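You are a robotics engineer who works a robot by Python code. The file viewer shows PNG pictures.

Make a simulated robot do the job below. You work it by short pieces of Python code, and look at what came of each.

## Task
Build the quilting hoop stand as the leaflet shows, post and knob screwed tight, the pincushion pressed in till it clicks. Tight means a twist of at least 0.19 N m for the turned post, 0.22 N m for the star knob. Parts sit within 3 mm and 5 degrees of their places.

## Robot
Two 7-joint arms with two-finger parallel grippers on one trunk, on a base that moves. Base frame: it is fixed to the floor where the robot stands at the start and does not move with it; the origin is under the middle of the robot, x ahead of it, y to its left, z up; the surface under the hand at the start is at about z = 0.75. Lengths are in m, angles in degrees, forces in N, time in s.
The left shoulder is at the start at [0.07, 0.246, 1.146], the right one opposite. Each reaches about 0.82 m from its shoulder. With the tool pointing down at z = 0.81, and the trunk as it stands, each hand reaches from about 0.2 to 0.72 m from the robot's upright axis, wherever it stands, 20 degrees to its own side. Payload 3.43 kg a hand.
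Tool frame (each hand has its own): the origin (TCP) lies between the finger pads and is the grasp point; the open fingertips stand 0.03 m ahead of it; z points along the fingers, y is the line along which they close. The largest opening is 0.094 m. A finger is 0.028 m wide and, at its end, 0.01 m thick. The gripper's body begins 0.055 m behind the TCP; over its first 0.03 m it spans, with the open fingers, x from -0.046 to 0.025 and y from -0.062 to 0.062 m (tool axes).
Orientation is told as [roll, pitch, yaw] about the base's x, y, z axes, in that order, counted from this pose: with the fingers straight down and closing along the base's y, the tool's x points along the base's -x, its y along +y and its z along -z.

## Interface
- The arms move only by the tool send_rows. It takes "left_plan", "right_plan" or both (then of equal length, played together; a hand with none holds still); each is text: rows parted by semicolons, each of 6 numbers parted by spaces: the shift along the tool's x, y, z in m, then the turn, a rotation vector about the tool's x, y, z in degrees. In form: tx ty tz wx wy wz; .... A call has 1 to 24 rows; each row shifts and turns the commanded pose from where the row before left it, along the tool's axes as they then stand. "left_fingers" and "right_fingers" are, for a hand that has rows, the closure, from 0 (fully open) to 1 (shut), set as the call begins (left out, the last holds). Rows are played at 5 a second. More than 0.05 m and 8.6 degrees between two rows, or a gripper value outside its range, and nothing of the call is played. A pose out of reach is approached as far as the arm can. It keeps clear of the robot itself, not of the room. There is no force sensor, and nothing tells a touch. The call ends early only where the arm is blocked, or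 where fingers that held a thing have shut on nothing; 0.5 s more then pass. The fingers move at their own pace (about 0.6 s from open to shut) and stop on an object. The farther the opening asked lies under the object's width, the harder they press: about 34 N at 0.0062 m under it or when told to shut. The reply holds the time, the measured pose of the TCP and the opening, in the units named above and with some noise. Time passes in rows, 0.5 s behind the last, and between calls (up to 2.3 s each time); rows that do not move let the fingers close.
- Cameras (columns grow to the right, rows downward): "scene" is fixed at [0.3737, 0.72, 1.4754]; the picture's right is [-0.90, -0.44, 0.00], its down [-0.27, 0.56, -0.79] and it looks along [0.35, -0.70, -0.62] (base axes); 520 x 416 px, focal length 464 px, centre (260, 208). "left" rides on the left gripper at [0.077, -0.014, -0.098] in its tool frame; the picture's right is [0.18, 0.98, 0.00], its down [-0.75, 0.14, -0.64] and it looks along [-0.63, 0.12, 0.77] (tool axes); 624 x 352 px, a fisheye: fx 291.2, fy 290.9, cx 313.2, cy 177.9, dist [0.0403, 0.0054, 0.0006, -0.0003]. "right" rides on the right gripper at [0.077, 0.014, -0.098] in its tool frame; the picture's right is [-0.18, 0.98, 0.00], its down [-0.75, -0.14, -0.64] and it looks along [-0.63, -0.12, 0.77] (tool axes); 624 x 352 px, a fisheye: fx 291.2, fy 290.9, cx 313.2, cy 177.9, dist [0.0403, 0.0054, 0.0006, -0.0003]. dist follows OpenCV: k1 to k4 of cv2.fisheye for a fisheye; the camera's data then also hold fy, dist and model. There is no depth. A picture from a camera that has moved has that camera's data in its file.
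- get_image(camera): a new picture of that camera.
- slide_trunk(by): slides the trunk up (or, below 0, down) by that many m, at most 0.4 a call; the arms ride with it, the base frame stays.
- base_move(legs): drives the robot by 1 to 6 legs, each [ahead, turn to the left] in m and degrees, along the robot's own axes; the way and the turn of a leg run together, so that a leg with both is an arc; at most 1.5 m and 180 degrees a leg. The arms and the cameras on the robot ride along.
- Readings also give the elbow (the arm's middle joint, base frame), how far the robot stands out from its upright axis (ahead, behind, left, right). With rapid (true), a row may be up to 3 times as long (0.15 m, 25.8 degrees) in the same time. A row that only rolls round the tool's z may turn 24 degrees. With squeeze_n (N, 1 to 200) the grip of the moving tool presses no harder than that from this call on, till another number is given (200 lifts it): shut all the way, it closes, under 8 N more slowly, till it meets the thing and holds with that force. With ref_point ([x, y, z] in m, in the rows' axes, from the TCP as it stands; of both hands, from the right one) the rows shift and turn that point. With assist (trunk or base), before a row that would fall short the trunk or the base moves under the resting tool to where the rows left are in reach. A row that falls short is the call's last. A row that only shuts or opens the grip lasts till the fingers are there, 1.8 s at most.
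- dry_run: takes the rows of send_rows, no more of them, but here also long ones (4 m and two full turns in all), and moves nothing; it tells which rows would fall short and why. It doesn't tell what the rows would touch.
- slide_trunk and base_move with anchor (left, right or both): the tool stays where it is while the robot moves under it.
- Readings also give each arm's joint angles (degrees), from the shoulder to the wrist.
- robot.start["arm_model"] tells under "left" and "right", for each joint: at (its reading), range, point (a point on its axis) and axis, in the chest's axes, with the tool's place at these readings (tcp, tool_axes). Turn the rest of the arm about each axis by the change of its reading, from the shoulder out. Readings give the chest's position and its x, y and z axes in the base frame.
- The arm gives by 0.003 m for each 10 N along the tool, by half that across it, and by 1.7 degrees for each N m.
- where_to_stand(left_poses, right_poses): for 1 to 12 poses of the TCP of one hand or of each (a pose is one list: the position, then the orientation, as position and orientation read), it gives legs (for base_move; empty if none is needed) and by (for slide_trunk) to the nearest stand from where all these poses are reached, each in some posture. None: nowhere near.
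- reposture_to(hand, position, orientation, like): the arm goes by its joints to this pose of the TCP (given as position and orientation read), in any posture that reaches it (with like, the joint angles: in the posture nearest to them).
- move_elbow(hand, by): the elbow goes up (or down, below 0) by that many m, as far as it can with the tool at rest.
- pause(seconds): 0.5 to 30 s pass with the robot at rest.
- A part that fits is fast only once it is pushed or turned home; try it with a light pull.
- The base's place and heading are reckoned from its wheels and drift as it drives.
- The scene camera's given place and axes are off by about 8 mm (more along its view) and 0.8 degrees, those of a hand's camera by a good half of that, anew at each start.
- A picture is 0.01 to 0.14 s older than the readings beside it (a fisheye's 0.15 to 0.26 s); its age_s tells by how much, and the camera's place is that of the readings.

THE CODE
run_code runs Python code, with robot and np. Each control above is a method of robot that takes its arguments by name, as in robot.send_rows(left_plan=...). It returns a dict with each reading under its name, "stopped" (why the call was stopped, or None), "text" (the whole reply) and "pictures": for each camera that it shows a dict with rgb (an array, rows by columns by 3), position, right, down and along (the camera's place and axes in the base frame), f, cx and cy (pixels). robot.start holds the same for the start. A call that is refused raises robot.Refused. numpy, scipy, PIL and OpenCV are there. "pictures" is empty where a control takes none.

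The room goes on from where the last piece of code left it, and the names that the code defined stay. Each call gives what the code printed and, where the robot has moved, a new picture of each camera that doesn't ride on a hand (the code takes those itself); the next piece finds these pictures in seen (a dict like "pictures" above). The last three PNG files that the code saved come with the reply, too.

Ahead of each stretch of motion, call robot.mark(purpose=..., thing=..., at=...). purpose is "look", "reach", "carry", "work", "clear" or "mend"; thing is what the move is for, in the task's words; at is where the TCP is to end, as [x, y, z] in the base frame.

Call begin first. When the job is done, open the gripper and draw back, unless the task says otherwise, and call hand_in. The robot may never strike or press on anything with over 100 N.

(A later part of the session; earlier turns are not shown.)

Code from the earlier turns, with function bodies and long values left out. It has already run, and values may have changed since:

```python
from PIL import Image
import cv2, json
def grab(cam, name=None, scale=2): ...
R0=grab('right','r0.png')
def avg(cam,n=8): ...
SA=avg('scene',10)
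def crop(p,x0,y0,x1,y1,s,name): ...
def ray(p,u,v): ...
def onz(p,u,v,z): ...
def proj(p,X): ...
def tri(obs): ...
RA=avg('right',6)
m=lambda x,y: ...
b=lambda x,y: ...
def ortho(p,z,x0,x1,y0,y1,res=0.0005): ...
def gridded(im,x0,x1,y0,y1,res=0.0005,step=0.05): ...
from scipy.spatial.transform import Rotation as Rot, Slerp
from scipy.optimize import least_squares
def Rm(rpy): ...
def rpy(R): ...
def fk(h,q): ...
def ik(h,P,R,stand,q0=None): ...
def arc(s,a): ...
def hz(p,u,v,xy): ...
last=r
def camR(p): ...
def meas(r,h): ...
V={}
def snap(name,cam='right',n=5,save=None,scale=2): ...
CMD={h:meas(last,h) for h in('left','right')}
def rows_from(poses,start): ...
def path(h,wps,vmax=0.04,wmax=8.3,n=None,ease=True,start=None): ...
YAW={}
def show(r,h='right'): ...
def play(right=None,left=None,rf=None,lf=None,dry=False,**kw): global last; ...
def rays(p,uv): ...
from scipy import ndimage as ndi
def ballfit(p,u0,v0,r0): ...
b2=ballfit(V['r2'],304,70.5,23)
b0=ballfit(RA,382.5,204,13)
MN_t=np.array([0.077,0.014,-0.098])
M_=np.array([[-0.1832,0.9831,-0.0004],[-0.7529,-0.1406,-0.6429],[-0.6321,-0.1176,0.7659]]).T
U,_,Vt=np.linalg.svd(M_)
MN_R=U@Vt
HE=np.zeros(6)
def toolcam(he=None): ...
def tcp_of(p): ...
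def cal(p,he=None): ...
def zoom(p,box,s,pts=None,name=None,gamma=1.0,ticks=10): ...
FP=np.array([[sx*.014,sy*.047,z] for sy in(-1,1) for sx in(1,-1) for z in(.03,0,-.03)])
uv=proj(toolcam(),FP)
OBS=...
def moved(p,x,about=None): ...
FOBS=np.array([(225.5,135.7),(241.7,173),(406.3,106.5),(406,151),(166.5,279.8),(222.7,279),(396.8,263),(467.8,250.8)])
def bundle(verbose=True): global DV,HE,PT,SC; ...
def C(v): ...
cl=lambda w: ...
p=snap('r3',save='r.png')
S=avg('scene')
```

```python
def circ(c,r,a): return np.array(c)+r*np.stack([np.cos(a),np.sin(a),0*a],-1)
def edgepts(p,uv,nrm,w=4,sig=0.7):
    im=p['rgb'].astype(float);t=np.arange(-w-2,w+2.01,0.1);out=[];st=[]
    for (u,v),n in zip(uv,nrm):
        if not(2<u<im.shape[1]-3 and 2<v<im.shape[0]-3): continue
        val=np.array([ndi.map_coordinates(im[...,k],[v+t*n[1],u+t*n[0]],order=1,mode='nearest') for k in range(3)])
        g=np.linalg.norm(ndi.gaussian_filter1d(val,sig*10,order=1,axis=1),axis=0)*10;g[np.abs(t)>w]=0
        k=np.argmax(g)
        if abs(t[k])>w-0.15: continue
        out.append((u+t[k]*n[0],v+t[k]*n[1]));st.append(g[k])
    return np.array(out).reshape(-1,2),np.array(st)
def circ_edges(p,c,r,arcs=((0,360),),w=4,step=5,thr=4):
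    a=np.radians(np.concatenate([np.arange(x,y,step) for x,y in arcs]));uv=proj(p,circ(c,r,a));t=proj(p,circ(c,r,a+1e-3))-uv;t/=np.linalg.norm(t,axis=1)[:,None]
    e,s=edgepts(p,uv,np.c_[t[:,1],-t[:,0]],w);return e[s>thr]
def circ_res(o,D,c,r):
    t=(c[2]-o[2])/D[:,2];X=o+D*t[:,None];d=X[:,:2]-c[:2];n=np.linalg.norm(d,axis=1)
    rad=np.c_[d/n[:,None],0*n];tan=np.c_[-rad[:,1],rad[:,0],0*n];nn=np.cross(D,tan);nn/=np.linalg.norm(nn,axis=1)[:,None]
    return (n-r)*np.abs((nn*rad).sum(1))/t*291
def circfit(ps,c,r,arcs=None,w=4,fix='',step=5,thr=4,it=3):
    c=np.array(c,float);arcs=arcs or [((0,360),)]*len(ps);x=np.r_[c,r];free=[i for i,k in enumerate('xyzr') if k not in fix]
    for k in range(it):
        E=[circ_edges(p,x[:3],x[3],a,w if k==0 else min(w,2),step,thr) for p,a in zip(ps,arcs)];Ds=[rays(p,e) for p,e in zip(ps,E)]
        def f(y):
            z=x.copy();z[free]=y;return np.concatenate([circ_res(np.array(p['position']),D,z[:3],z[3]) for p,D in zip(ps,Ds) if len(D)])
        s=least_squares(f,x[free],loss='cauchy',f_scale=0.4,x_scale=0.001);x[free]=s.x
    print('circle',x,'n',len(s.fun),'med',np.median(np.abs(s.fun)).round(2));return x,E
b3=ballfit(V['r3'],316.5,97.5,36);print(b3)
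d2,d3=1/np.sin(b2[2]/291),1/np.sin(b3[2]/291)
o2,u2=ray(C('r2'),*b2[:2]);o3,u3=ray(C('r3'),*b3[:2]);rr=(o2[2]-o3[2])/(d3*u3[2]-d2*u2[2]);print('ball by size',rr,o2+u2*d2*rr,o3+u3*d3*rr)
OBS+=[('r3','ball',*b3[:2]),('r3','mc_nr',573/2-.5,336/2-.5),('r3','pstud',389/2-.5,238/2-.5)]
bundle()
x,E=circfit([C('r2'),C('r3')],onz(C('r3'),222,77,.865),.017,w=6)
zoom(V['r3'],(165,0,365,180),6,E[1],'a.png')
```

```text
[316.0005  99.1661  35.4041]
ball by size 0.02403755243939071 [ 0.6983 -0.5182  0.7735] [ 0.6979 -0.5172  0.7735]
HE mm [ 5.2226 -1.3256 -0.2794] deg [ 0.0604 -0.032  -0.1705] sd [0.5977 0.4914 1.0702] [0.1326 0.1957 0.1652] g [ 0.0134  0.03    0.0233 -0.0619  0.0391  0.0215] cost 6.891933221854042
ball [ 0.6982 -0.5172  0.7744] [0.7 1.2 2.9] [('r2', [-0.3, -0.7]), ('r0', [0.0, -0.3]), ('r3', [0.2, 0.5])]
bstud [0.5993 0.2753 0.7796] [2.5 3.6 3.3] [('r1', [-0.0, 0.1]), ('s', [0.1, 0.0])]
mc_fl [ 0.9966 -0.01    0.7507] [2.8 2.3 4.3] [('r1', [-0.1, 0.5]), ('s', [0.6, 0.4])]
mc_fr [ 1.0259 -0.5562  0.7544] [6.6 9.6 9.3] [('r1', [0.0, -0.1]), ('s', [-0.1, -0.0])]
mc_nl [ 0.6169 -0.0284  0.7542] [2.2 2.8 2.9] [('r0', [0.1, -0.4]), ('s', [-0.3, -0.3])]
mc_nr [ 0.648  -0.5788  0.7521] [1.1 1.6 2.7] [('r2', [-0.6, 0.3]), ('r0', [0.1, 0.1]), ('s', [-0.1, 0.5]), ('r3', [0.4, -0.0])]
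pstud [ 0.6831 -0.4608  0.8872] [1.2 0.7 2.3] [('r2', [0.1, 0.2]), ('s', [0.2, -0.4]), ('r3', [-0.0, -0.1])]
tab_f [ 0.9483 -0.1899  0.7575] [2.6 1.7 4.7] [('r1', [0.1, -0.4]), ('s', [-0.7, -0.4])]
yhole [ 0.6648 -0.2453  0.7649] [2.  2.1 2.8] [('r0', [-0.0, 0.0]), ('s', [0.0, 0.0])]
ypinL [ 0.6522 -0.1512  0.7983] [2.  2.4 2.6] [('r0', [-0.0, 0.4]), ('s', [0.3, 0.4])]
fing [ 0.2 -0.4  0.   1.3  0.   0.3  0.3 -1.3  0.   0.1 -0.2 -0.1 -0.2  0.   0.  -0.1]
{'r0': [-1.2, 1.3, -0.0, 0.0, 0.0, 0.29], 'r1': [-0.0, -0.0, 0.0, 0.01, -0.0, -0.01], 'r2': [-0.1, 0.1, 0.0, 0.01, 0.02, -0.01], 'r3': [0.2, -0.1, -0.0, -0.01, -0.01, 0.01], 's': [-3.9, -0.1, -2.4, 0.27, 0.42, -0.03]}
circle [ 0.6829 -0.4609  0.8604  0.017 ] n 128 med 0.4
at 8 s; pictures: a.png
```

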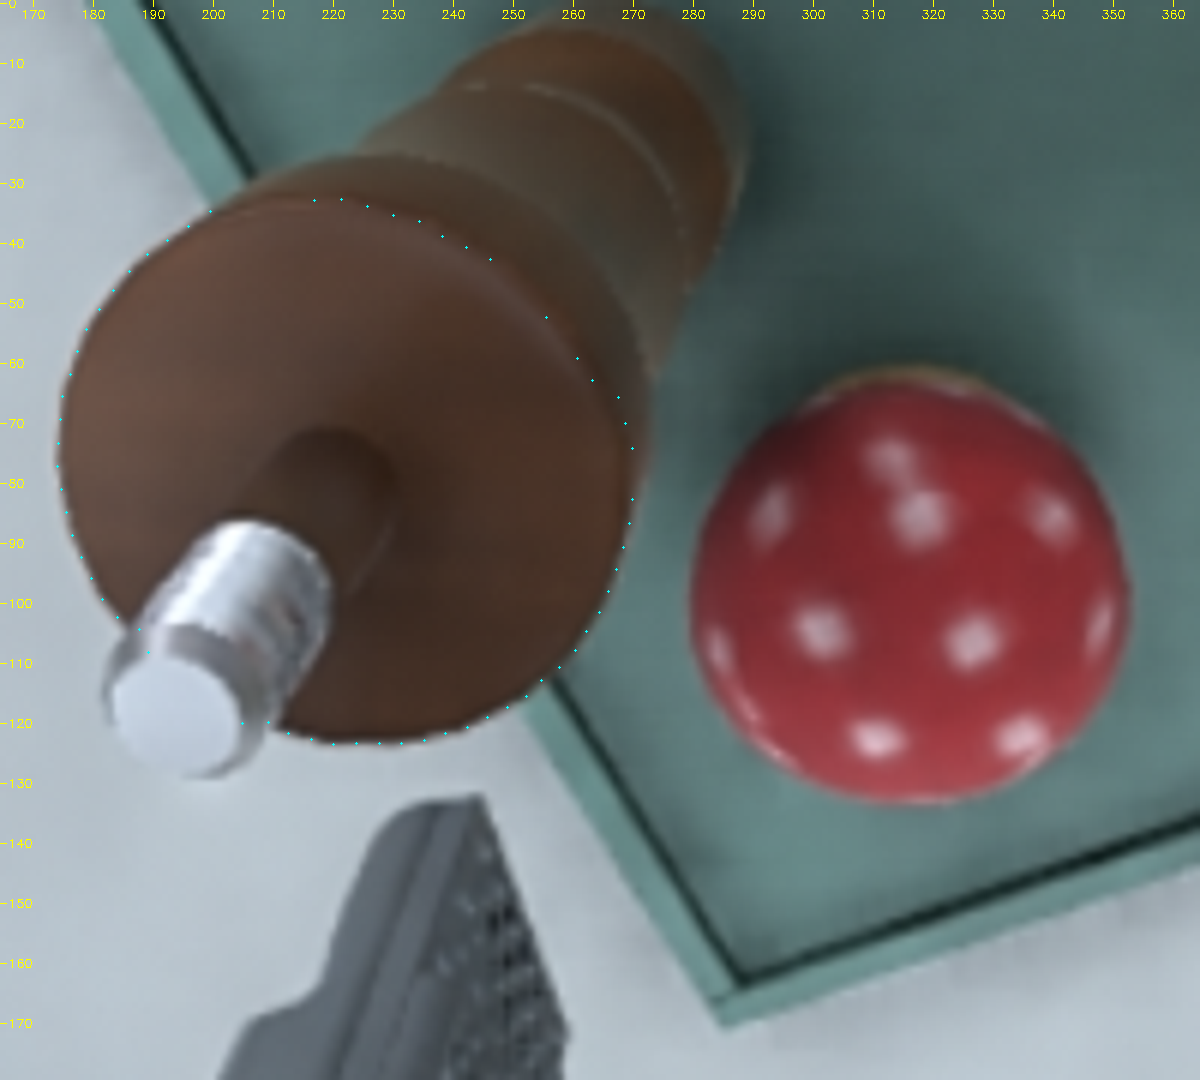

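```python
CMD['right']=(CMD['right'][0]+[-0.00085,0.00105,0],CMD['right'][1])
def hold(h,n=1): return ([CMD[h]]*n,YAW[h])
def now(p): 
    P,R=tcp_of(p);print('tcp by cam',P,rpy(R).round(2),'dev mm',((P-CMD['right'][0])*1000).round(1),'dev deg',Rot.from_matrix(R@CMD['right'][1].T).as_rotvec(degrees=True).round(2));return P,R
robot.mark(purpose='reach',thing='pincushion',at=[0.698,-0.5172,0.7955])
play(path('right',[((0.698,-0.5172,0.7955),(0,0,-100))],vmax=0.02))
p=snap('r4',save='a.png');now(p)
play(hold('right'),rf=1.0)
p=snap('r5',save='b.png');now(p)
```

```text
t 9.3 right pos [ 0.6972 -0.5169  0.7963] ori [-0.1, -0.2, -100.0] open 0.0722 q [124.1, 66.1, -64.9, 65.6, 59.6, -57.7, 42.5] | cmd [ 0.698  -0.5172  0.7955] [   0.    0. -100.] err mm [-0.8  0.3  0.8] stopped None
tcp by cam [ 0.6979 -0.5179  0.7967] [  -0.1    -0.13 -100.03] dev mm [-0.1 -0.7  1.2] dev deg [-0.11  0.12 -0.03]
t 10.3 right pos [ 0.6985 -0.517   0.7972] ori [-0.1, -0.2, -100.0] open 0.0463 q [124.1, 66.0, -64.9, 65.5, 59.6, -57.8, 42.5] | cmd [ 0.698  -0.5172  0.7955] [   0.    0. -100.] err mm [0.5 0.2 1.7] stopped None
tcp by cam [ 0.6986 -0.5182  0.7972] [ -0.13  -0.17 -99.96] dev mm [ 0.6 -1.   1.7] dev deg [-0.15  0.16  0.04]
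at 10 s; pictures: scene, a.png, b.png
```

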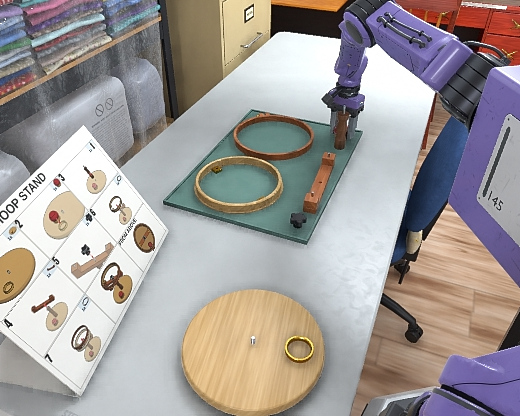

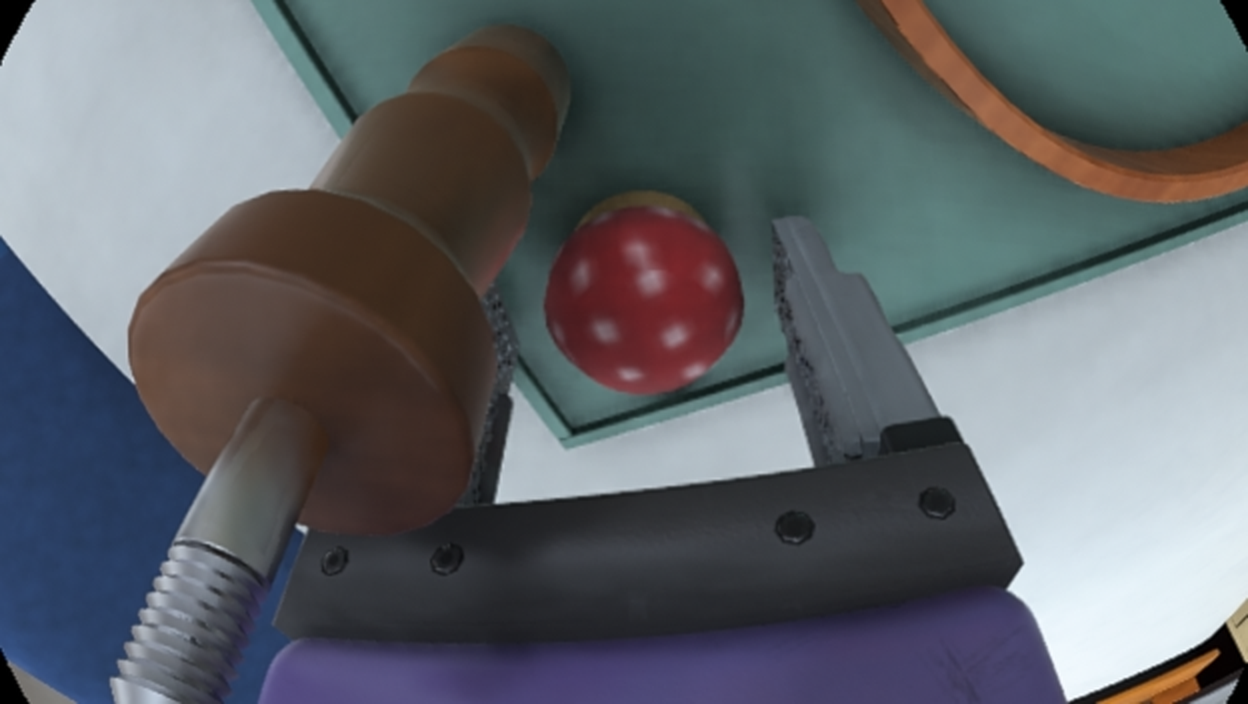

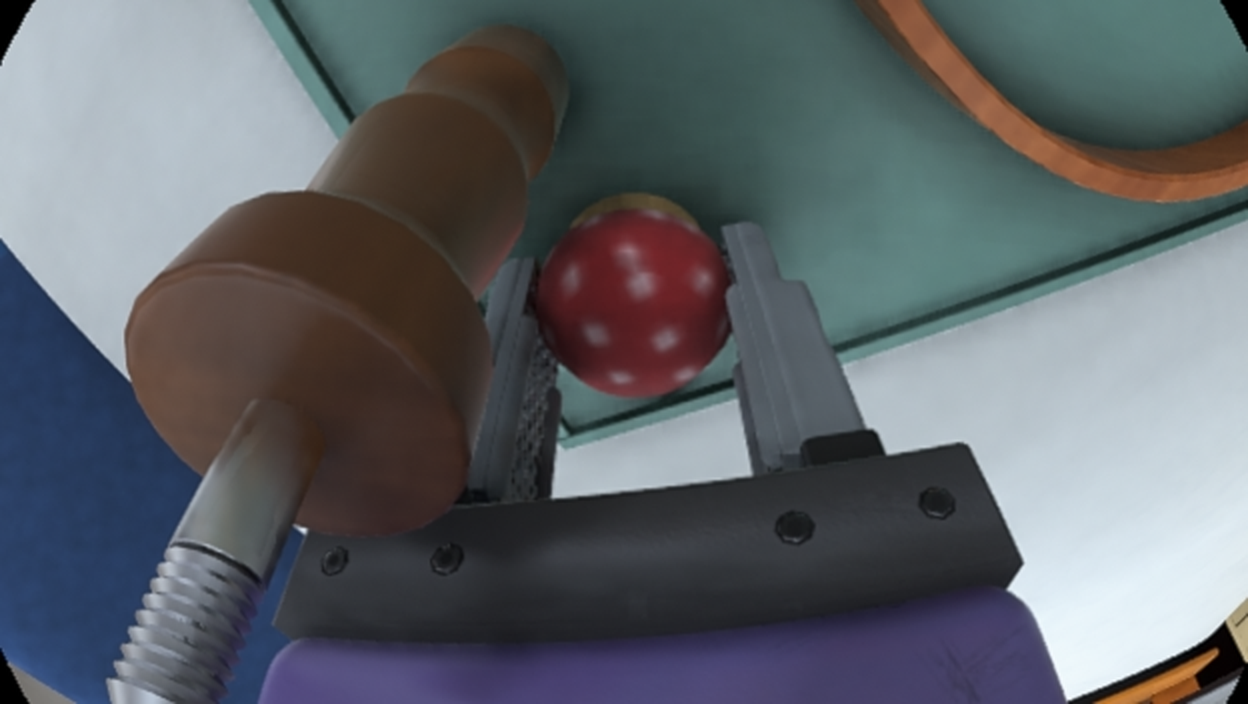

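```python
print(onz(SC,*b(906,480),.776))
pr=path('right',[((0.699,-0.525,0.99),(0,0,-100)),((0.535,0.20,0.95),(0,0,-33)),((0.520,0.249,0.89),(0,0,-30))],vmax=0.046)
t=robot.dry_run(right_plan=rows_from(pr[0][::-1][::2][::-1],CMD['right']))['text'];print(len(pr[0]),t)
if 'would fall short' not in t:
    robot.mark(purpose='carry',thing='pincushion',at=[0.52,0.249,0.815])
    play(pr)
    p=snap('r6',save='a.png');now(p)
```

```text
[0.5174 0.2579 0.776 ]
23 right hand would fall short: row 7, 8, 9, 10, 11, 12 (row 7: the arm would meet the robot's body; short by 0.009 m and 1.0 degrees; another posture of the arm reaches the last pose; with assist the robot looks for a place from which the rows are in reach)
at 10 s; pictures: scene
```

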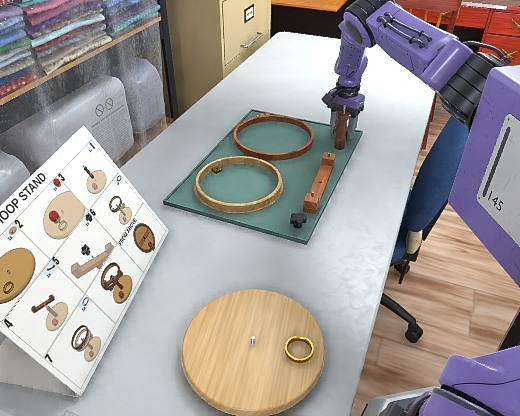

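```python
SH=np.array([0.365,-0.099])
def swing(a,ea,b_,eb,rmin=0.36,n=8):
    """waypoints from a to b, bowed outward round the shoulder"""
    a=np.array(a,float);b_=np.array(b_,float);ea=np.array(ea,float);eb=np.array(eb,float)
    ts=np.linspace(0,1,n+1);d=(b_-a)[:2];nr=np.array([d[1],-d[0]])/np.linalg.norm(d)
    if nr@((a+b_)[:2]/2-SH)<0:nr=-nr
    for k in np.arange(0,0.4,0.005):
        P=np.array([a+(b_-a)*t+np.r_[nr,0]*k*4*t*(1-t) for t in ts]);ds=np.linalg.norm(P[:,:2]-SH,axis=1)
        if ds.min()>=min(rmin,ds[0],ds[-1])-0.003:break
    return [(p,ea+(eb-ea)*t) for p,t in zip(P,ts)]
def ok(pr,pl=None):
    k=int(np.ceil(len(pr[0])/24));a=dict(right_plan=rows_from(pr[0][::-1][::k][::-1],CMD['right']))
    if pl is not None:a['left_plan']=rows_from(pl[0][::-1][::k][::-1],CMD['left'])
    t=robot.dry_run(**a)['text'];print(len(pr[0]),t);return 'would fall short' not in t
pr=path('right',swing((0.699,-0.525,0.985),(0,0,-100),(0.517,0.256,0.89),(0,0,-30)),vmax=0.046)
if ok(pr):
    robot.mark(purpose='carry',thing='pincushion',at=[0.517,0.256,0.815])
    play(pr)
    p=snap('r6',save='a.png');now(p)
```

```text
24 right hand would fall short: row 23 (row 23: the arm would meet the robot's body; short by 0.023 m and 2.0 degrees; another posture of the arm reaches the last pose; with assist the robot looks for a place from which the rows are in reach)
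at 10 s; pictures: scene
```

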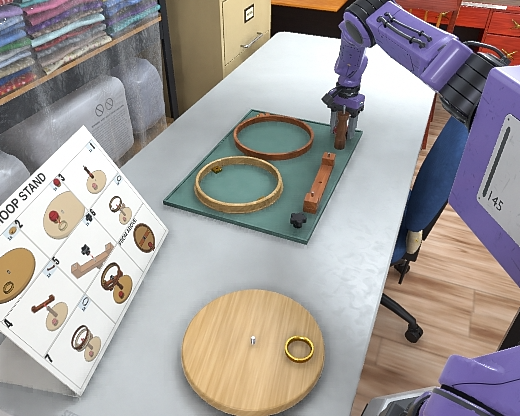

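```python
for rmin in (0.36,0.42):
  for yw in (-30,0,45):
    for vm in (0.046,):
        w=swing((0.699,-0.525,0.985),(0,0,-100),(0.517,0.256,0.89),(0,0,yw),rmin=rmin)
        pr=path('right',w,vmax=vm);print(rmin,yw,end=' ');ok(pr)
        pr=path('right',w+[((0.517,0.256,0.805),(0,0,yw))],vmax=vm);print('   down',end=' ');ok(pr)
```

```text
0.36 -30 24 right hand would fall short: row 23 (row 23: the arm would meet the robot's body; short by 0.023 m and 2.0 degrees; another posture of the arm reaches the last pose; with assist the robot looks for a place from which the rows are in reach)
   down 26 right hand would fall short: row 12 (row 12: the arm would meet the robot's body; short by 0.041 m and 3.0 degrees; another posture of the arm reaches the last pose; with assist the robot looks for a place from which the rows are in reach)
0.36 0 24 every row is in reach
   down 26 right hand would fall short: row 12 (row 12: the arm would meet the robot's body; short by 0.01 m and 1.0 degrees; another posture of the arm reaches the last pose; with assist the robot looks for a place from which the rows are in reach)
0.36 45 24 every row is in reach
   down 26 every row is in reach
0.42 -30 26 every row is in reach
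   down 27 right hand would fall short: row 13 (row 13: the arm would meet the robot's body; short by 0.022 m and 1.0 degrees; another posture of the arm reaches the last pose; with assist the robot looks for a place from which the rows are in reach)
0.42 0 26 every row is in reach
   down 27 right hand would fall short: row 13 (row 13: the arm would meet the robot's body; short by 0.021 m and 2.0 degrees; another posture of the arm reaches the last pose; with assist the robot looks for a place from which the rows are in reach)
0.42 45 26 every row is in reach
   down 27 right hand would fall short: row 13 (row 13: the arm would meet the robot's body; short by 0.011 m and 1.0 degrees; another posture of the arm reaches the last pose; with assist the robot looks for a place from which the rows are in reach)
at 10 s; pictures: scene
```

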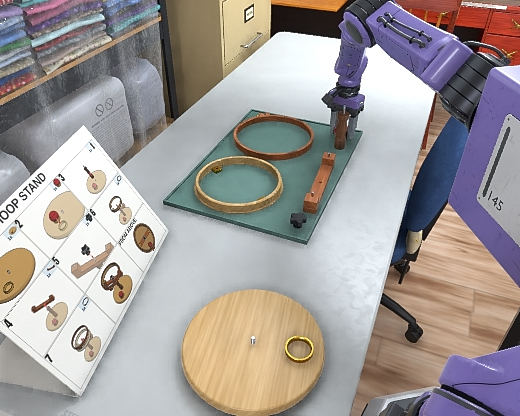

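```python
pr=path('right',swing((0.699,-0.525,0.985),(0,0,-100),(0.517,0.256,0.89),(0,0,50),rmin=0.36),vmax=0.046)
if ok(pr):
    robot.mark(purpose='carry',thing='pincushion',at=[0.517,0.256,0.815])
    play(pr)
    p=snap('r6',save='a.png');now(p);print(last['text'])
```

```text
24 every row is in reach
t 16.4 right pos [0.5151 0.257  0.8903] ori [-0.3, 0.1, 50.1] open 0.0463 q [145.5, -15.0, 25.5, 114.0, 2.1, -33.6, 30.9] | cmd [0.517 0.256 0.89 ] [ 0.  0. 50.] err mm [-1.9  1.   0.3] stopped None
tcp by cam [0.5136 0.2558 0.8903] [-0.19  0.01 50.08] dev mm [-3.4 -0.2  0.3] dev deg [-0.13 -0.14  0.08]
time: 16.4
left_position: [0.3392, 0.4519, 0.9286]
left_orientation: [-0.1, -15.0, -10.0]
left_opening: 0.0938
left_joint angles: [158.9, 21.1, 6.1, 137.6, -35.4, -18.4, -8.7]
left_elbow: [0.0984, 0.453, 1.3879]
right_position: [0.5151, 0.257, 0.8903]
right_orientation: [-0.3, 0.1, 50.1]
right_opening: 0.0463
right_joint angles: [145.5, -15.0, 25.5, 114.0, 2.1, -33.6, 30.9]
right_elbow: [0.4531, 0.078, 1.358]
right joints allow a turn about the tool's z of: [0.0, -270.0]
trunk travel left (down, up): [-0.726, 0.114]
robot x, y, heading: [0.1606, 0.0524, 37.4]
stands out: [0.465, 0.272, 0.413, 0.313]
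chest position: [0.1598, 0.0534, 1.1459]
chest axes: [[0.7922, 0.6103, -0.0001], [-0.6103, 0.7922, -0.0001], [0.0, 0.0002, 1.0]]
at 16 s; pictures: scene, a.png
```

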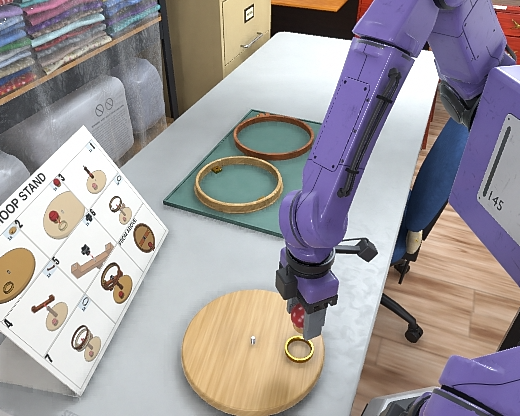

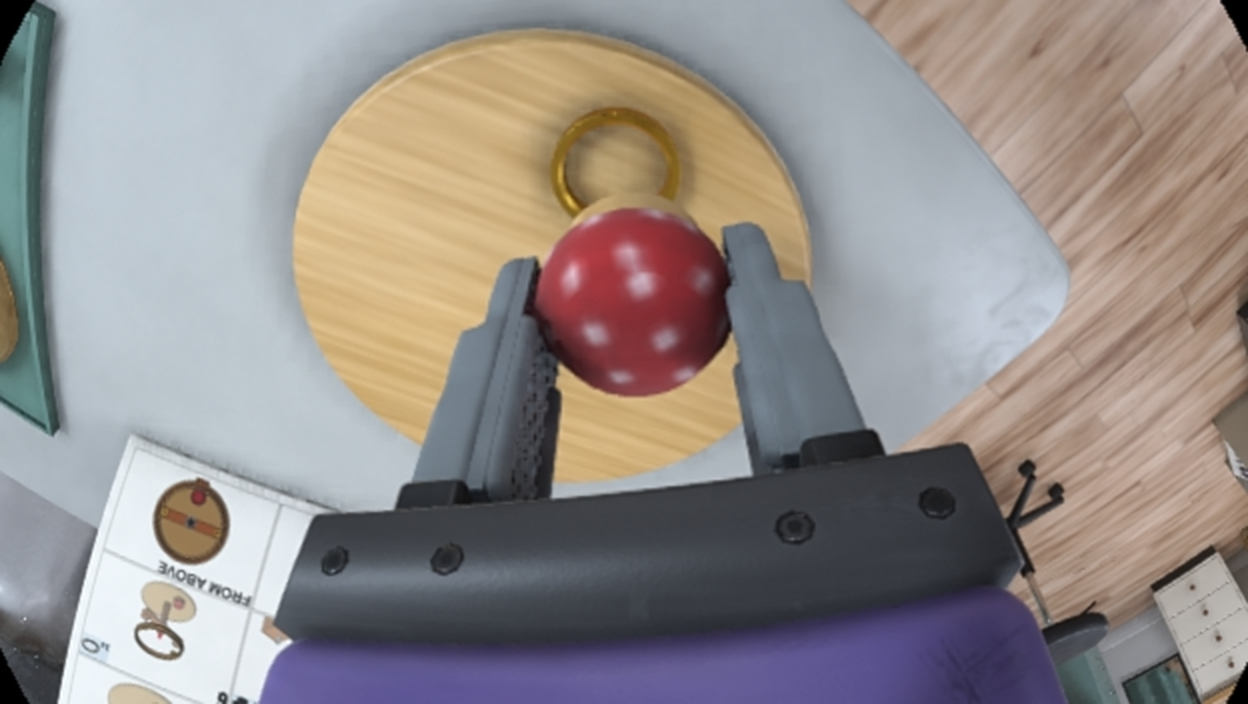

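```python
S6=avg('scene',8)
zoom(S6,(235,280,345,380),11,name='s.png')
zoom(V['r6'],(255,40,375,210),7,name='a.png')
ims=[zoom(V['r4'],(265,205,305,240),10),zoom(V['r3'],(268,150,308,185),10),zoom(V['r6'],(5,0,45,35),10),zoom(V['r6'],(5,195,45,230),10)]
ims2=[zoom(V['r1'],(340,145,380,180),10),zoom(V['r0'],(575,120,615,155),10),zoom(V['s'],(285,220,325,255),10),zoom(V['s'],(150,185,190,220),10)]
Image.fromarray(np.vstack([np.hstack(ims),np.hstack(ims2)])).save('b.png')
```

```text
at 16 s; pictures: s.png, a.png, b.png
```

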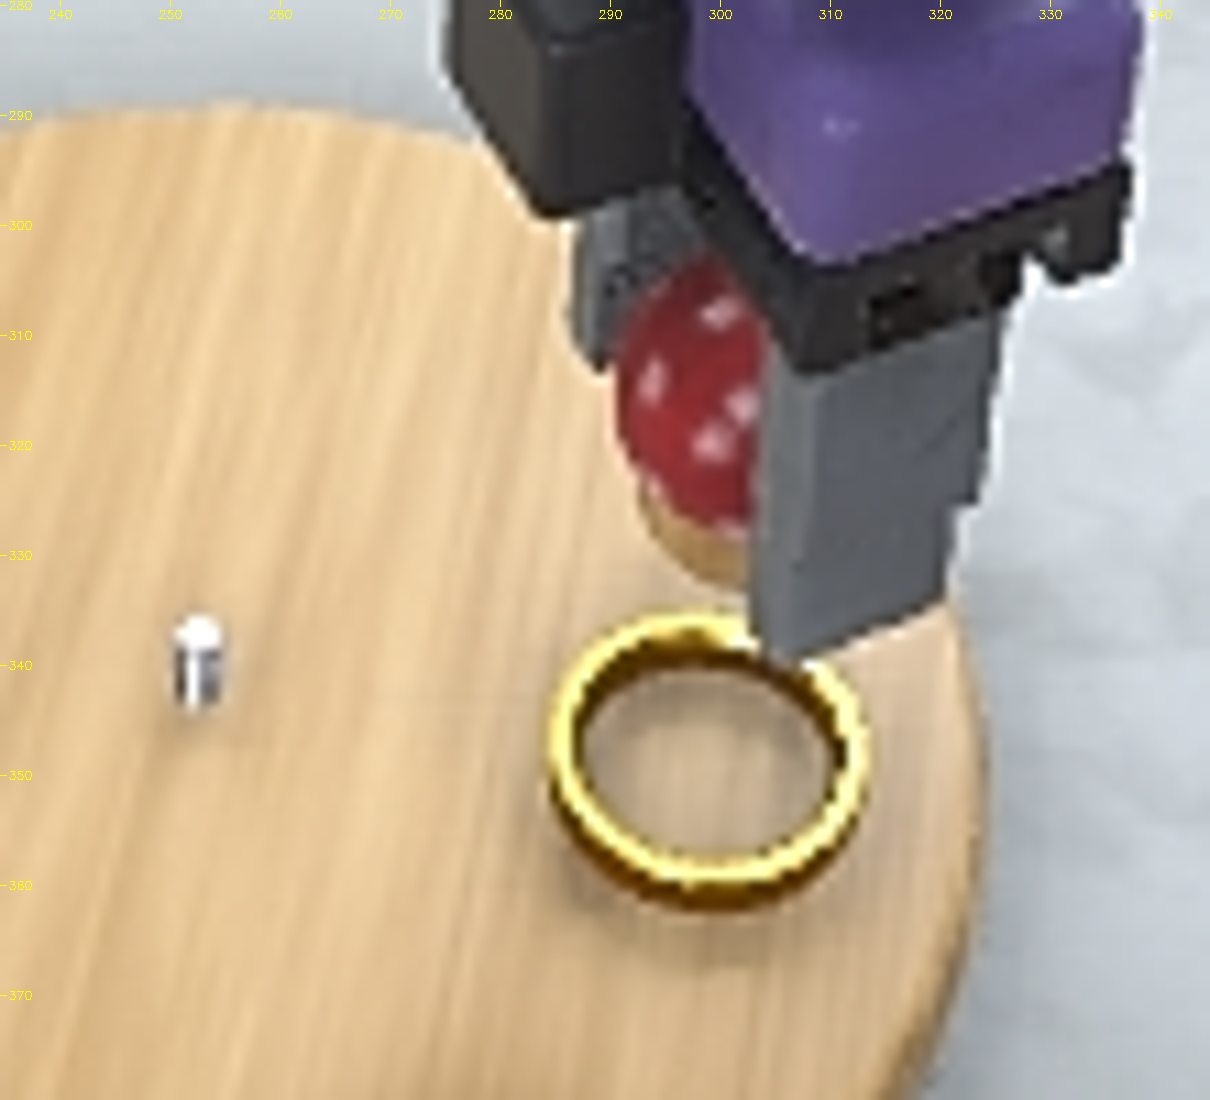

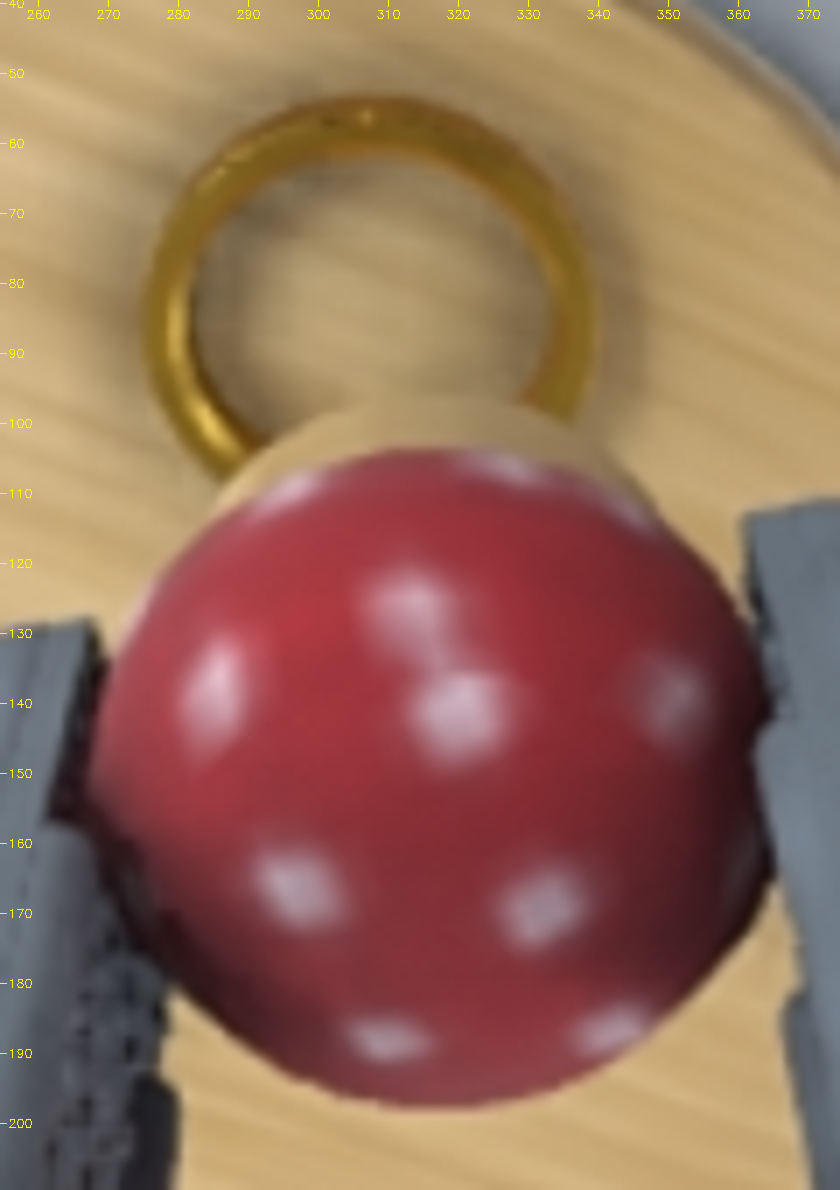

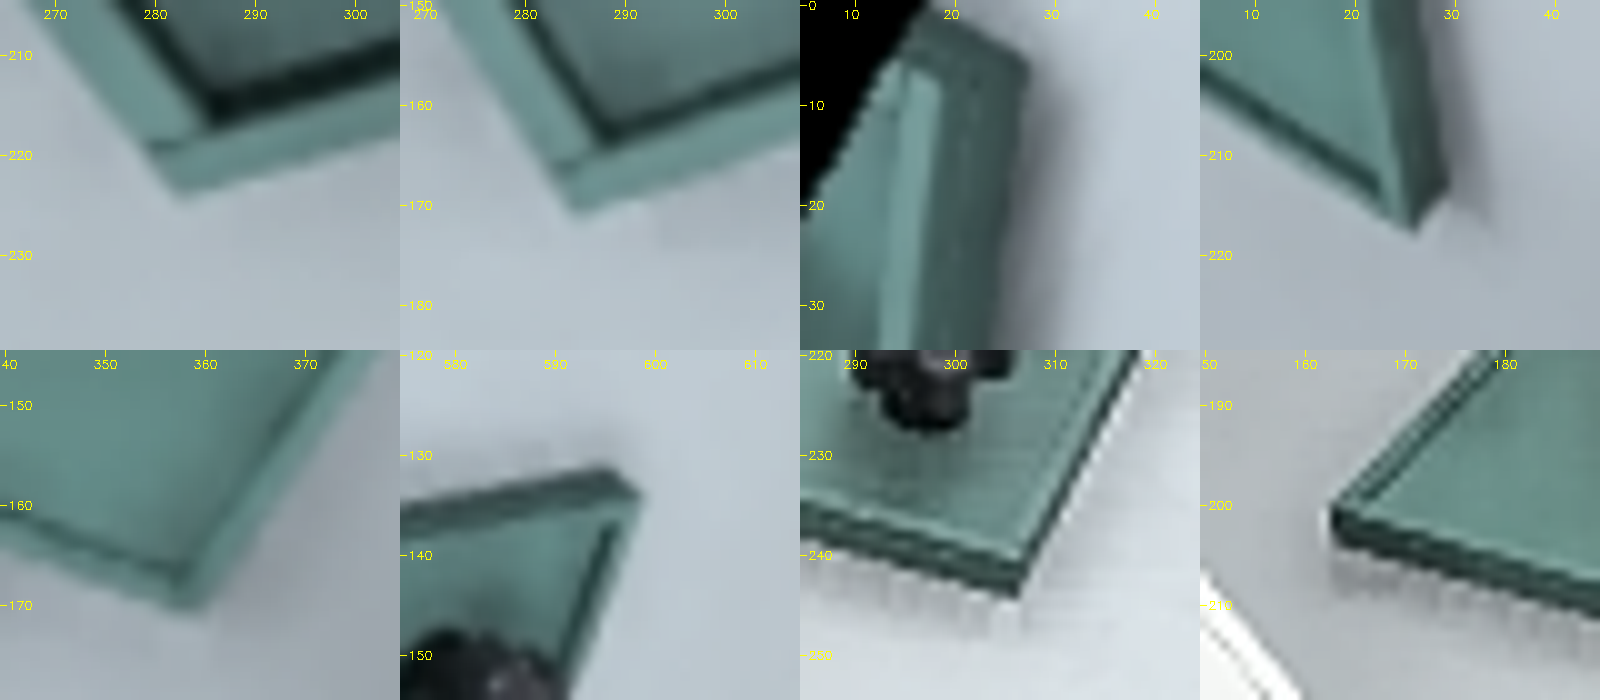

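```python
def ellfit(p,u0,v0,r0,skip=()):
    im=p['rgb'].astype(float);s=(im[...,0]-1.3*im[...,1])/(im.sum(-1)+30);pts=[]
    for ad in np.arange(0,360,5):
        if any(a<=ad<=c for a,c in skip):continue
        a=np.radians(ad);rr=np.arange(r0*0.85,r0*1.15,0.1);val=ndi.map_coordinates(s,[v0+rr*np.sin(a),u0+rr*np.cos(a)],order=1)
        k=np.argmin(ndi.gaussian_filter1d(val,8,order=1));pts.append((u0+rr[k]*np.cos(a),v0+rr[k]*np.sin(a)))
    pts=np.array(pts)
    def f(x):
        d=pts-x[:2];c,s_=np.cos(x[4]),np.sin(x[4]);return (np.hypot((d@[c,s_])/x[2],(d@[-s_,c])/x[3])-1)*r0
    return least_squares(f,[u0,v0,r0*1.01,r0*.99,0],loss='cauchy',f_scale=0.3).x
e2,e3,e4,e6=ellfit(V['r2'],303.1,70.6,23),ellfit(V['r3'],316,98,36),ellfit(V['r4'],322,150,48),ellfit(V['r6'],316.5,150.5,48,((0,25),(330,360),(140,200)))
print(e2,e3,e4,e6)
OBS=[o for o in OBS if o[1] not in('ball','mc_nr','mc_nl','mc_fl','mc_fr')]
OBS+=[('r2','ball',*e2[:2]),('r3','ball',*e3[:2]),('r4','ball',*e4[:2]),('r0','ball',*b0[:2]),
('r4','mc_nr',282.6,224.4),('r3','mc_nr',285.2,171),('r2','mc_nr',294.9,127.6),('r0','mc_nr',344.2,180.2),('s','mc_nr',362.4,130.6),
('r6','mc_nl',18.6,7.3),('r0','mc_nl',599.2,134),('s','mc_nl',306.4,241.2),('r6','mb_nl',27.6,5.8),('r0','mb_nl',595.8,130.9),('s','mb_nl',306.3,244.6),
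('r6','mc_fl',26,218.3),('r1','mc_fl',359.3,171.3),('s','mc_fl',162.5,200),
('r6','ring',307.4,87.0),('s','ring',299.0,347.5),('r6','ball6',*e6[:2]),('s','ball6',304.3,314.5,1.0)]
def bundle(verbose=True):
    global HE,PT,DV,SC
    names=sorted({o[1] for o in OBS});views=sorted({o[0] for o in OBS})
    X0=np.array([tri([(V[o[0]] if o[0]=='s' else cal(V[o[0]]),o[2],o[3]) for o in OBS if o[1]==n])[0] for n in names])
    def unpack(x): return x[:6],x[6:12],dict(zip(views,x[12:12+6*len(views)].reshape(-1,6))),dict(zip(names,x[12+6*len(views):].reshape(-1,3)))
    g0=np.array([.013,.03,.025,-.063,.035,.02]);gs=np.array([.001,.001,.002,.005,.02,.02])
    def f(x):
        he,g,dv,pt=unpack(x)
        cams={v:moved(V[v] if v=='s' else cal(V[v],he),dv[v]) for v in views}
        res=[(proj(cams[o[0]],pt[o[1]])-o[2:4])/(o[4] if len(o)>4 else 0.5) for o in OBS]
        F=np.array([[g[0],-.047,g[1]],[-g[0],-.047,g[1]],[g[0],.047,g[1]],[-g[0],.047,g[1]],[g[2],-g[4],g[3]],[g[2],-g[5],g[3]],[g[2],g[5],g[3]],[g[2],g[4],g[3]]])
        res.append(((proj(toolcam(he),F)-FOBS)/0.7).ravel())
        res+=[he/np.r_[[.003]*3,[.005]*3],(g-g0)/gs]
        for v in views:
            sg={'s':np.r_[[.008]*3,[.012]*3],'r0':[.004,.004,.0007,.001,.001,.008],'r1':np.r_[[.001]*3,[.0015]*3]}.get(v,np.r_[[.0005]*3,[.001]*3])
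            res.append(dv[v]/sg)
        res+=[np.atleast_1d(e(pt,cams,he)) for e in EXTRA]
        return np.concatenate(res)
    s=least_squares(f,np.r_[HE,g0,np.zeros(6*len(views)),X0.ravel()],x_scale=0.001,loss='soft_l1',f_scale=2,max_nfev=25)
    HE,g,DV,PT=unpack(s.x);Cv=np.linalg.inv(s.jac.T@s.jac);sd=np.sqrt(np.diag(Cv))
    SC=moved(V['s'],DV['s'])
    print('HE mm',HE[:3]*1000,'deg',np.degrees(HE[3:]),'sd',sd[:3]*1000,np.degrees(sd[3:6]),'g',g,'cost',s.cost)
    if verbose:
        for i,n in enumerate(names):
            if verbose is True or n in verbose: print(n,PT[n],(sd[12+6*len(views)+3*i:][:3]*1000).round(1),[(o[0],s.fun[2*j:2*j+2].round(1).tolist()) for j,o in enumerate(OBS) if o[1]==n])
        if verbose is True:
            print('fing',s.fun[2*len(OBS):][:16].round(1))
            print({v:(DV[v][:3]*1000).round(1).tolist()+np.degrees(DV[v][3:]).round(2).tolist() for v in views})
EXTRA=[lambda pt,c,he:np.array([pt['mc_nr'][2]-pt['mc_nl'][2],pt['mc_fl'][2]-pt['mc_nl'][2]])/.0003,
 lambda pt,c,he:(np.linalg.norm(pt['ball6']-c['r6']['position'])*e6[2]/e4[2]-np.linalg.norm(pt['ball']-c['r4']['position']))/.002,
 lambda pt,c,he:((pt['ball6']-c['r6']['position'])[2]-(pt['ball']-c['r4']['position'])[2])/.0005]
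bundle()
def tcpc(v):
    c=C(v);t=toolcam();R=camR(c)@camR(t).T;return c['position']-R@t['position'],R
P,R=tcpc('r6');print(P,'ball in tool',R.T@(PT['ball6']-P));P,R=tcpc('r4');print(P,R.T@(PT['ball']-P))
xb,E=circfit([C('r6'),SC,C('r1')],[.60,.277,.767],.125,arcs=[((-90,20),),((-160,-10),),((0,40),)],w=5)
xr,E=circfit([C('r6')],PT['ring'],.0205,arcs=[((140,320),)],w=2,fix='z')
```

```text
[303.0796  70.5743  23.2831  22.5778  -0.0604] [315.9323  98.758   36.8812  34.3615  -0.0069] [321.7989 149.7864  48.9749  46.8261   0.1636] [316.0316 151.0363  47.6599  45.7862   0.7331]
HE mm [ 5.2312 -1.4995 -0.1389] deg [-0.0273 -0.0792 -0.1532] sd [0.542  0.3388 1.054 ] [0.092  0.158  0.1108] g [ 0.0133  0.0299  0.0239 -0.0622  0.0387  0.0213] cost 18.63989839867213
ball [ 0.6994 -0.5163  0.7771] [0.5 0.9 1.7] [('r2', [-0.3, -1.2]), ('r3', [1.1, -0.0]), ('r4', [-0.5, 0.4]), ('r0', [-0.1, -1.1])]
ball6 [0.5133 0.2542 0.8706] [0.9 0.9 1.8] [('r6', [-0.1, 0.3]), ('s', [1.5, 0.7])]
bstud [0.6006 0.273  0.7828] [1.3 1.7 1.9] [('r1', [-0.0, 0.0]), ('s', [0.0, 0.0])]
mb_nl [ 0.6168 -0.0277  0.7468] [1.  1.4 1.6] [('r6', [-0.1, -0.3]), ('r0', [0.2, -0.1]), ('s', [-0.8, 0.0])]
mc_fl [ 0.9974 -0.0071  0.7581] [1.6 1.3 1.4] [('r6', [-0.3, -0.4]), ('r1', [0.0, 0.4]), ('s', [-0.1, 0.5])]
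mc_nl [ 0.6163 -0.0288  0.7581] [0.9 1.3 1.4] [('r6', [0.4, 0.4]), ('r0', [-0.5, -0.7]), ('s', [0.4, -0.9])]
mc_nr [ 0.648  -0.5796  0.758 ] [0.7 1.  1.4] [('r4', [-0.1, -1.1]), ('r3', [0.5, 1.3]), ('r2', [-0.9, 0.3]), ('r0', [0.4, 1.1]), ('s', [0.1, 0.1])]
pstud [ 0.6847 -0.4605  0.8898] [0.8 0.6 1.8] [('r2', [0.6, 0.2]), ('s', [0.0, -0.1]), ('r3', [-0.2, -0.1])]
ring [0.5206 0.2526 0.7767] [1.  0.9 2.4] [('r6', [0.2, -0.3]), ('s', [-0.7, -0.5])]
tab_f [ 0.9468 -0.1894  0.762 ] [1.7 1.3 2.5] [('r1', [0.0, -0.1]), ('s', [-0.2, -0.1])]
yhole [ 0.6662 -0.2464  0.768 ] [1.2 1.4 1.8] [('r0', [-0.0, 0.1]), ('s', [0.1, 0.1])]
ypinL [ 0.6536 -0.1527  0.8011] [1.2 1.5 1.7] [('r0', [-0.1, 0.6]), ('s', [0.5, 0.6])]
fing [ 0.1 -0.3 -0.1  1.3  0.1  0.1  0.4 -1.5  0.   0.5 -0.2  0.1 -0.2 -0.1 -0.  -0.4]
{'r0': [3.5, 0.8, -0.1, -0.01, 0.0, 0.52], 'r1': [0.2, 0.2, 0.2, 0.02, -0.02, -0.01], 'r2': [0.1, 0.1, -0.1, 0.02, 0.0, -0.01], 'r3': [0.5, -0.4, 0.5, -0.04, -0.02, 0.02], 'r4': [-0.7, 0.2, -0.1, 0.02, 0.01, -0.02], 'r6': [-0.1, 0.0, -0.2, 0.01, 0.01, -0.01], 's': [-2.7, -3.5, -2.4, 0.22, 0.36, 0.01]}
[0.5135 0.2559 0.8902] ball in tool [ 0.0014 -0.0008  0.0195]
[ 0.6972 -0.5176  0.7965] [0.0017 0.002  0.0194]
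circle [0.6017 0.2731 0.7664 0.126 ] n 56 med 0.12
circle [0.5207 0.2534 0.7767 0.0211] n 35 med 0.27
at 16 s; pictures: none, as the robot has not moved
```

```python
xf,E=circfit([C('r5')],[.6975,-.5165,.751],.020,arcs=[((45,125),)],w=4,fix='zr');P,R=tcpc('r5');print('foot in tool',R.T@(xf[:3]-P))
def sync(p,rot=False):
    P,R=tcp_of(p);Pm,Rr=meas(last,'right');CMD['right']=(0.7*P+0.3*Pm,R if rot else CMD['right'][1])
sync(V['r6']);print(CMD['right'][0])
pr=path('right',[((0.5213,0.2542,0.828),(0,0,50))],vmax=0.02)
if ok(pr):
    robot.mark(purpose='carry',thing='pincushion',at=[0.5213,0.2542,0.813])
    play(pr);p=snap('r7');now(p)
    a=np.radians(np.arange(0,360,6))
    zoom(p,(235,60,395,220),6,proj(C('r7'),circ(xr[:3],.0255,a)),'a.png')
    S=avg('scene');zoom(S,(255,300,345,380),11,name='s.png')
```

```text
circle [ 0.6977 -0.5191  0.751   0.02  ] n 16 med 0.14
foot in tool [-0.0009 -0.0007  0.0462]
[0.514  0.2562 0.8903]
5 every row is in reach
t 17.8 right pos [0.5246 0.2545 0.8273] ori [-0.2, 0.0, 50.2] open 0.0463 q [134.0, -17.2, 21.6, 110.2, -5.4, -25.5, 31.9] | cmd [0.5213 0.2542 0.828 ] [ 0.  0. 50.] err mm [ 3.3  0.3 -0.7] stopped None
tcp by cam [0.5227 0.2536 0.8264] [-0.21  0.02 50.09] dev mm [ 1.4 -0.6 -1.6] dev deg [-0.15 -0.14  0.09]
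at 18 s; pictures: scene, a.png, s.png
```

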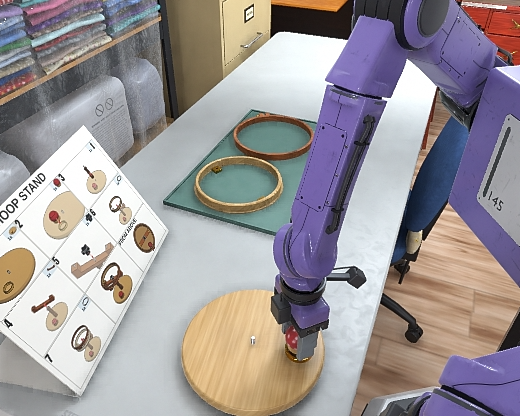

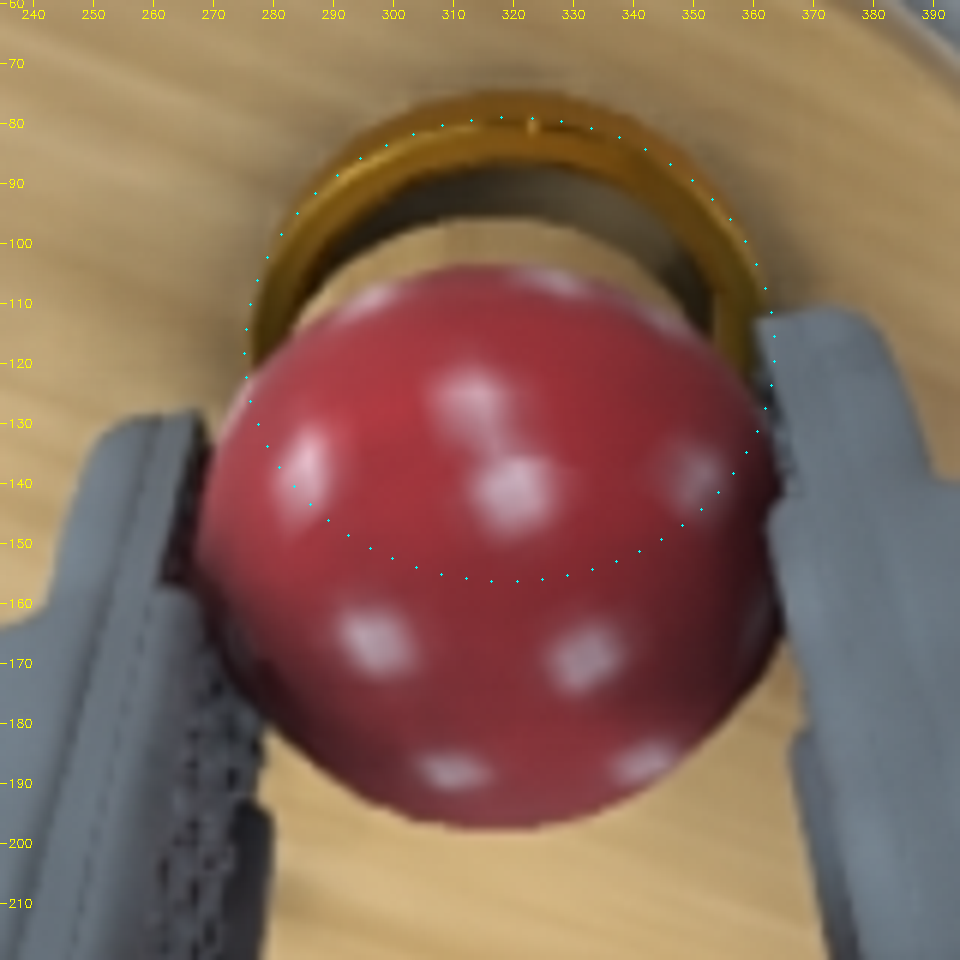

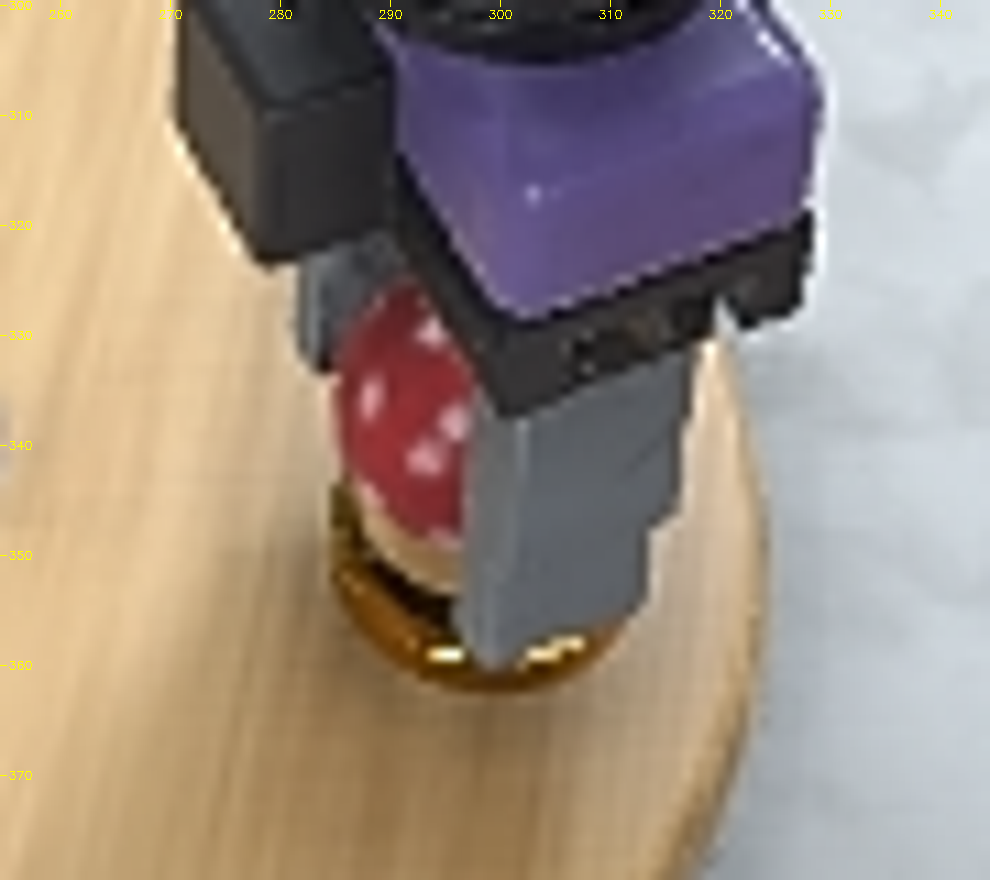

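```python
xr7,E=circfit([C('r7')],xr[:3],.0211,arcs=[((165,300),)],w=2.5,fix='z')
xr7,E=circfit([C('r7')],xr[:3],.0211,arcs=[((165,300),)],w=2.5,fix='zr')
circfit([C('r7'),C('r6')],xr[:3],.0211,arcs=[((165,300),),((140,320),)],w=2.5)
P,R=tcpc('r7')
xf,E2=circfit([C('r7')],P+R@[-.001,-.0007,.0462],.020,arcs=[((180,285),)],w=2.5,fix='z')
xf,E2=circfit([C('r7')],P+R@[-.001,-.0007,.0462],.020,arcs=[((180,285),)],w=2.5,fix='zr')
zoom(V['r7'],(265,65,375,135),10,np.r_[E[0],E2[0]],'a.png')
zoom(S,(275,325,325,370),16,np.r_[proj(SC,circ(xf[:3],.02,a)),proj(SC,circ(xr7[:3],.0211,a))],name='s.png')
```

```text
circle [0.5206 0.2525 0.7767 0.0207] n 25 med 0.27
circle [0.521  0.2528 0.7767 0.0211] n 26 med 0.21
circle [0.5218 0.2537 0.7728 0.021 ] n 61 med 0.3
circle [0.5247 0.2544 0.7802 0.021 ] n 21 med 0.1
circle [0.5239 0.2536 0.7802 0.02  ] n 21 med 0.2
at 18 s; pictures: a.png, s.png
```

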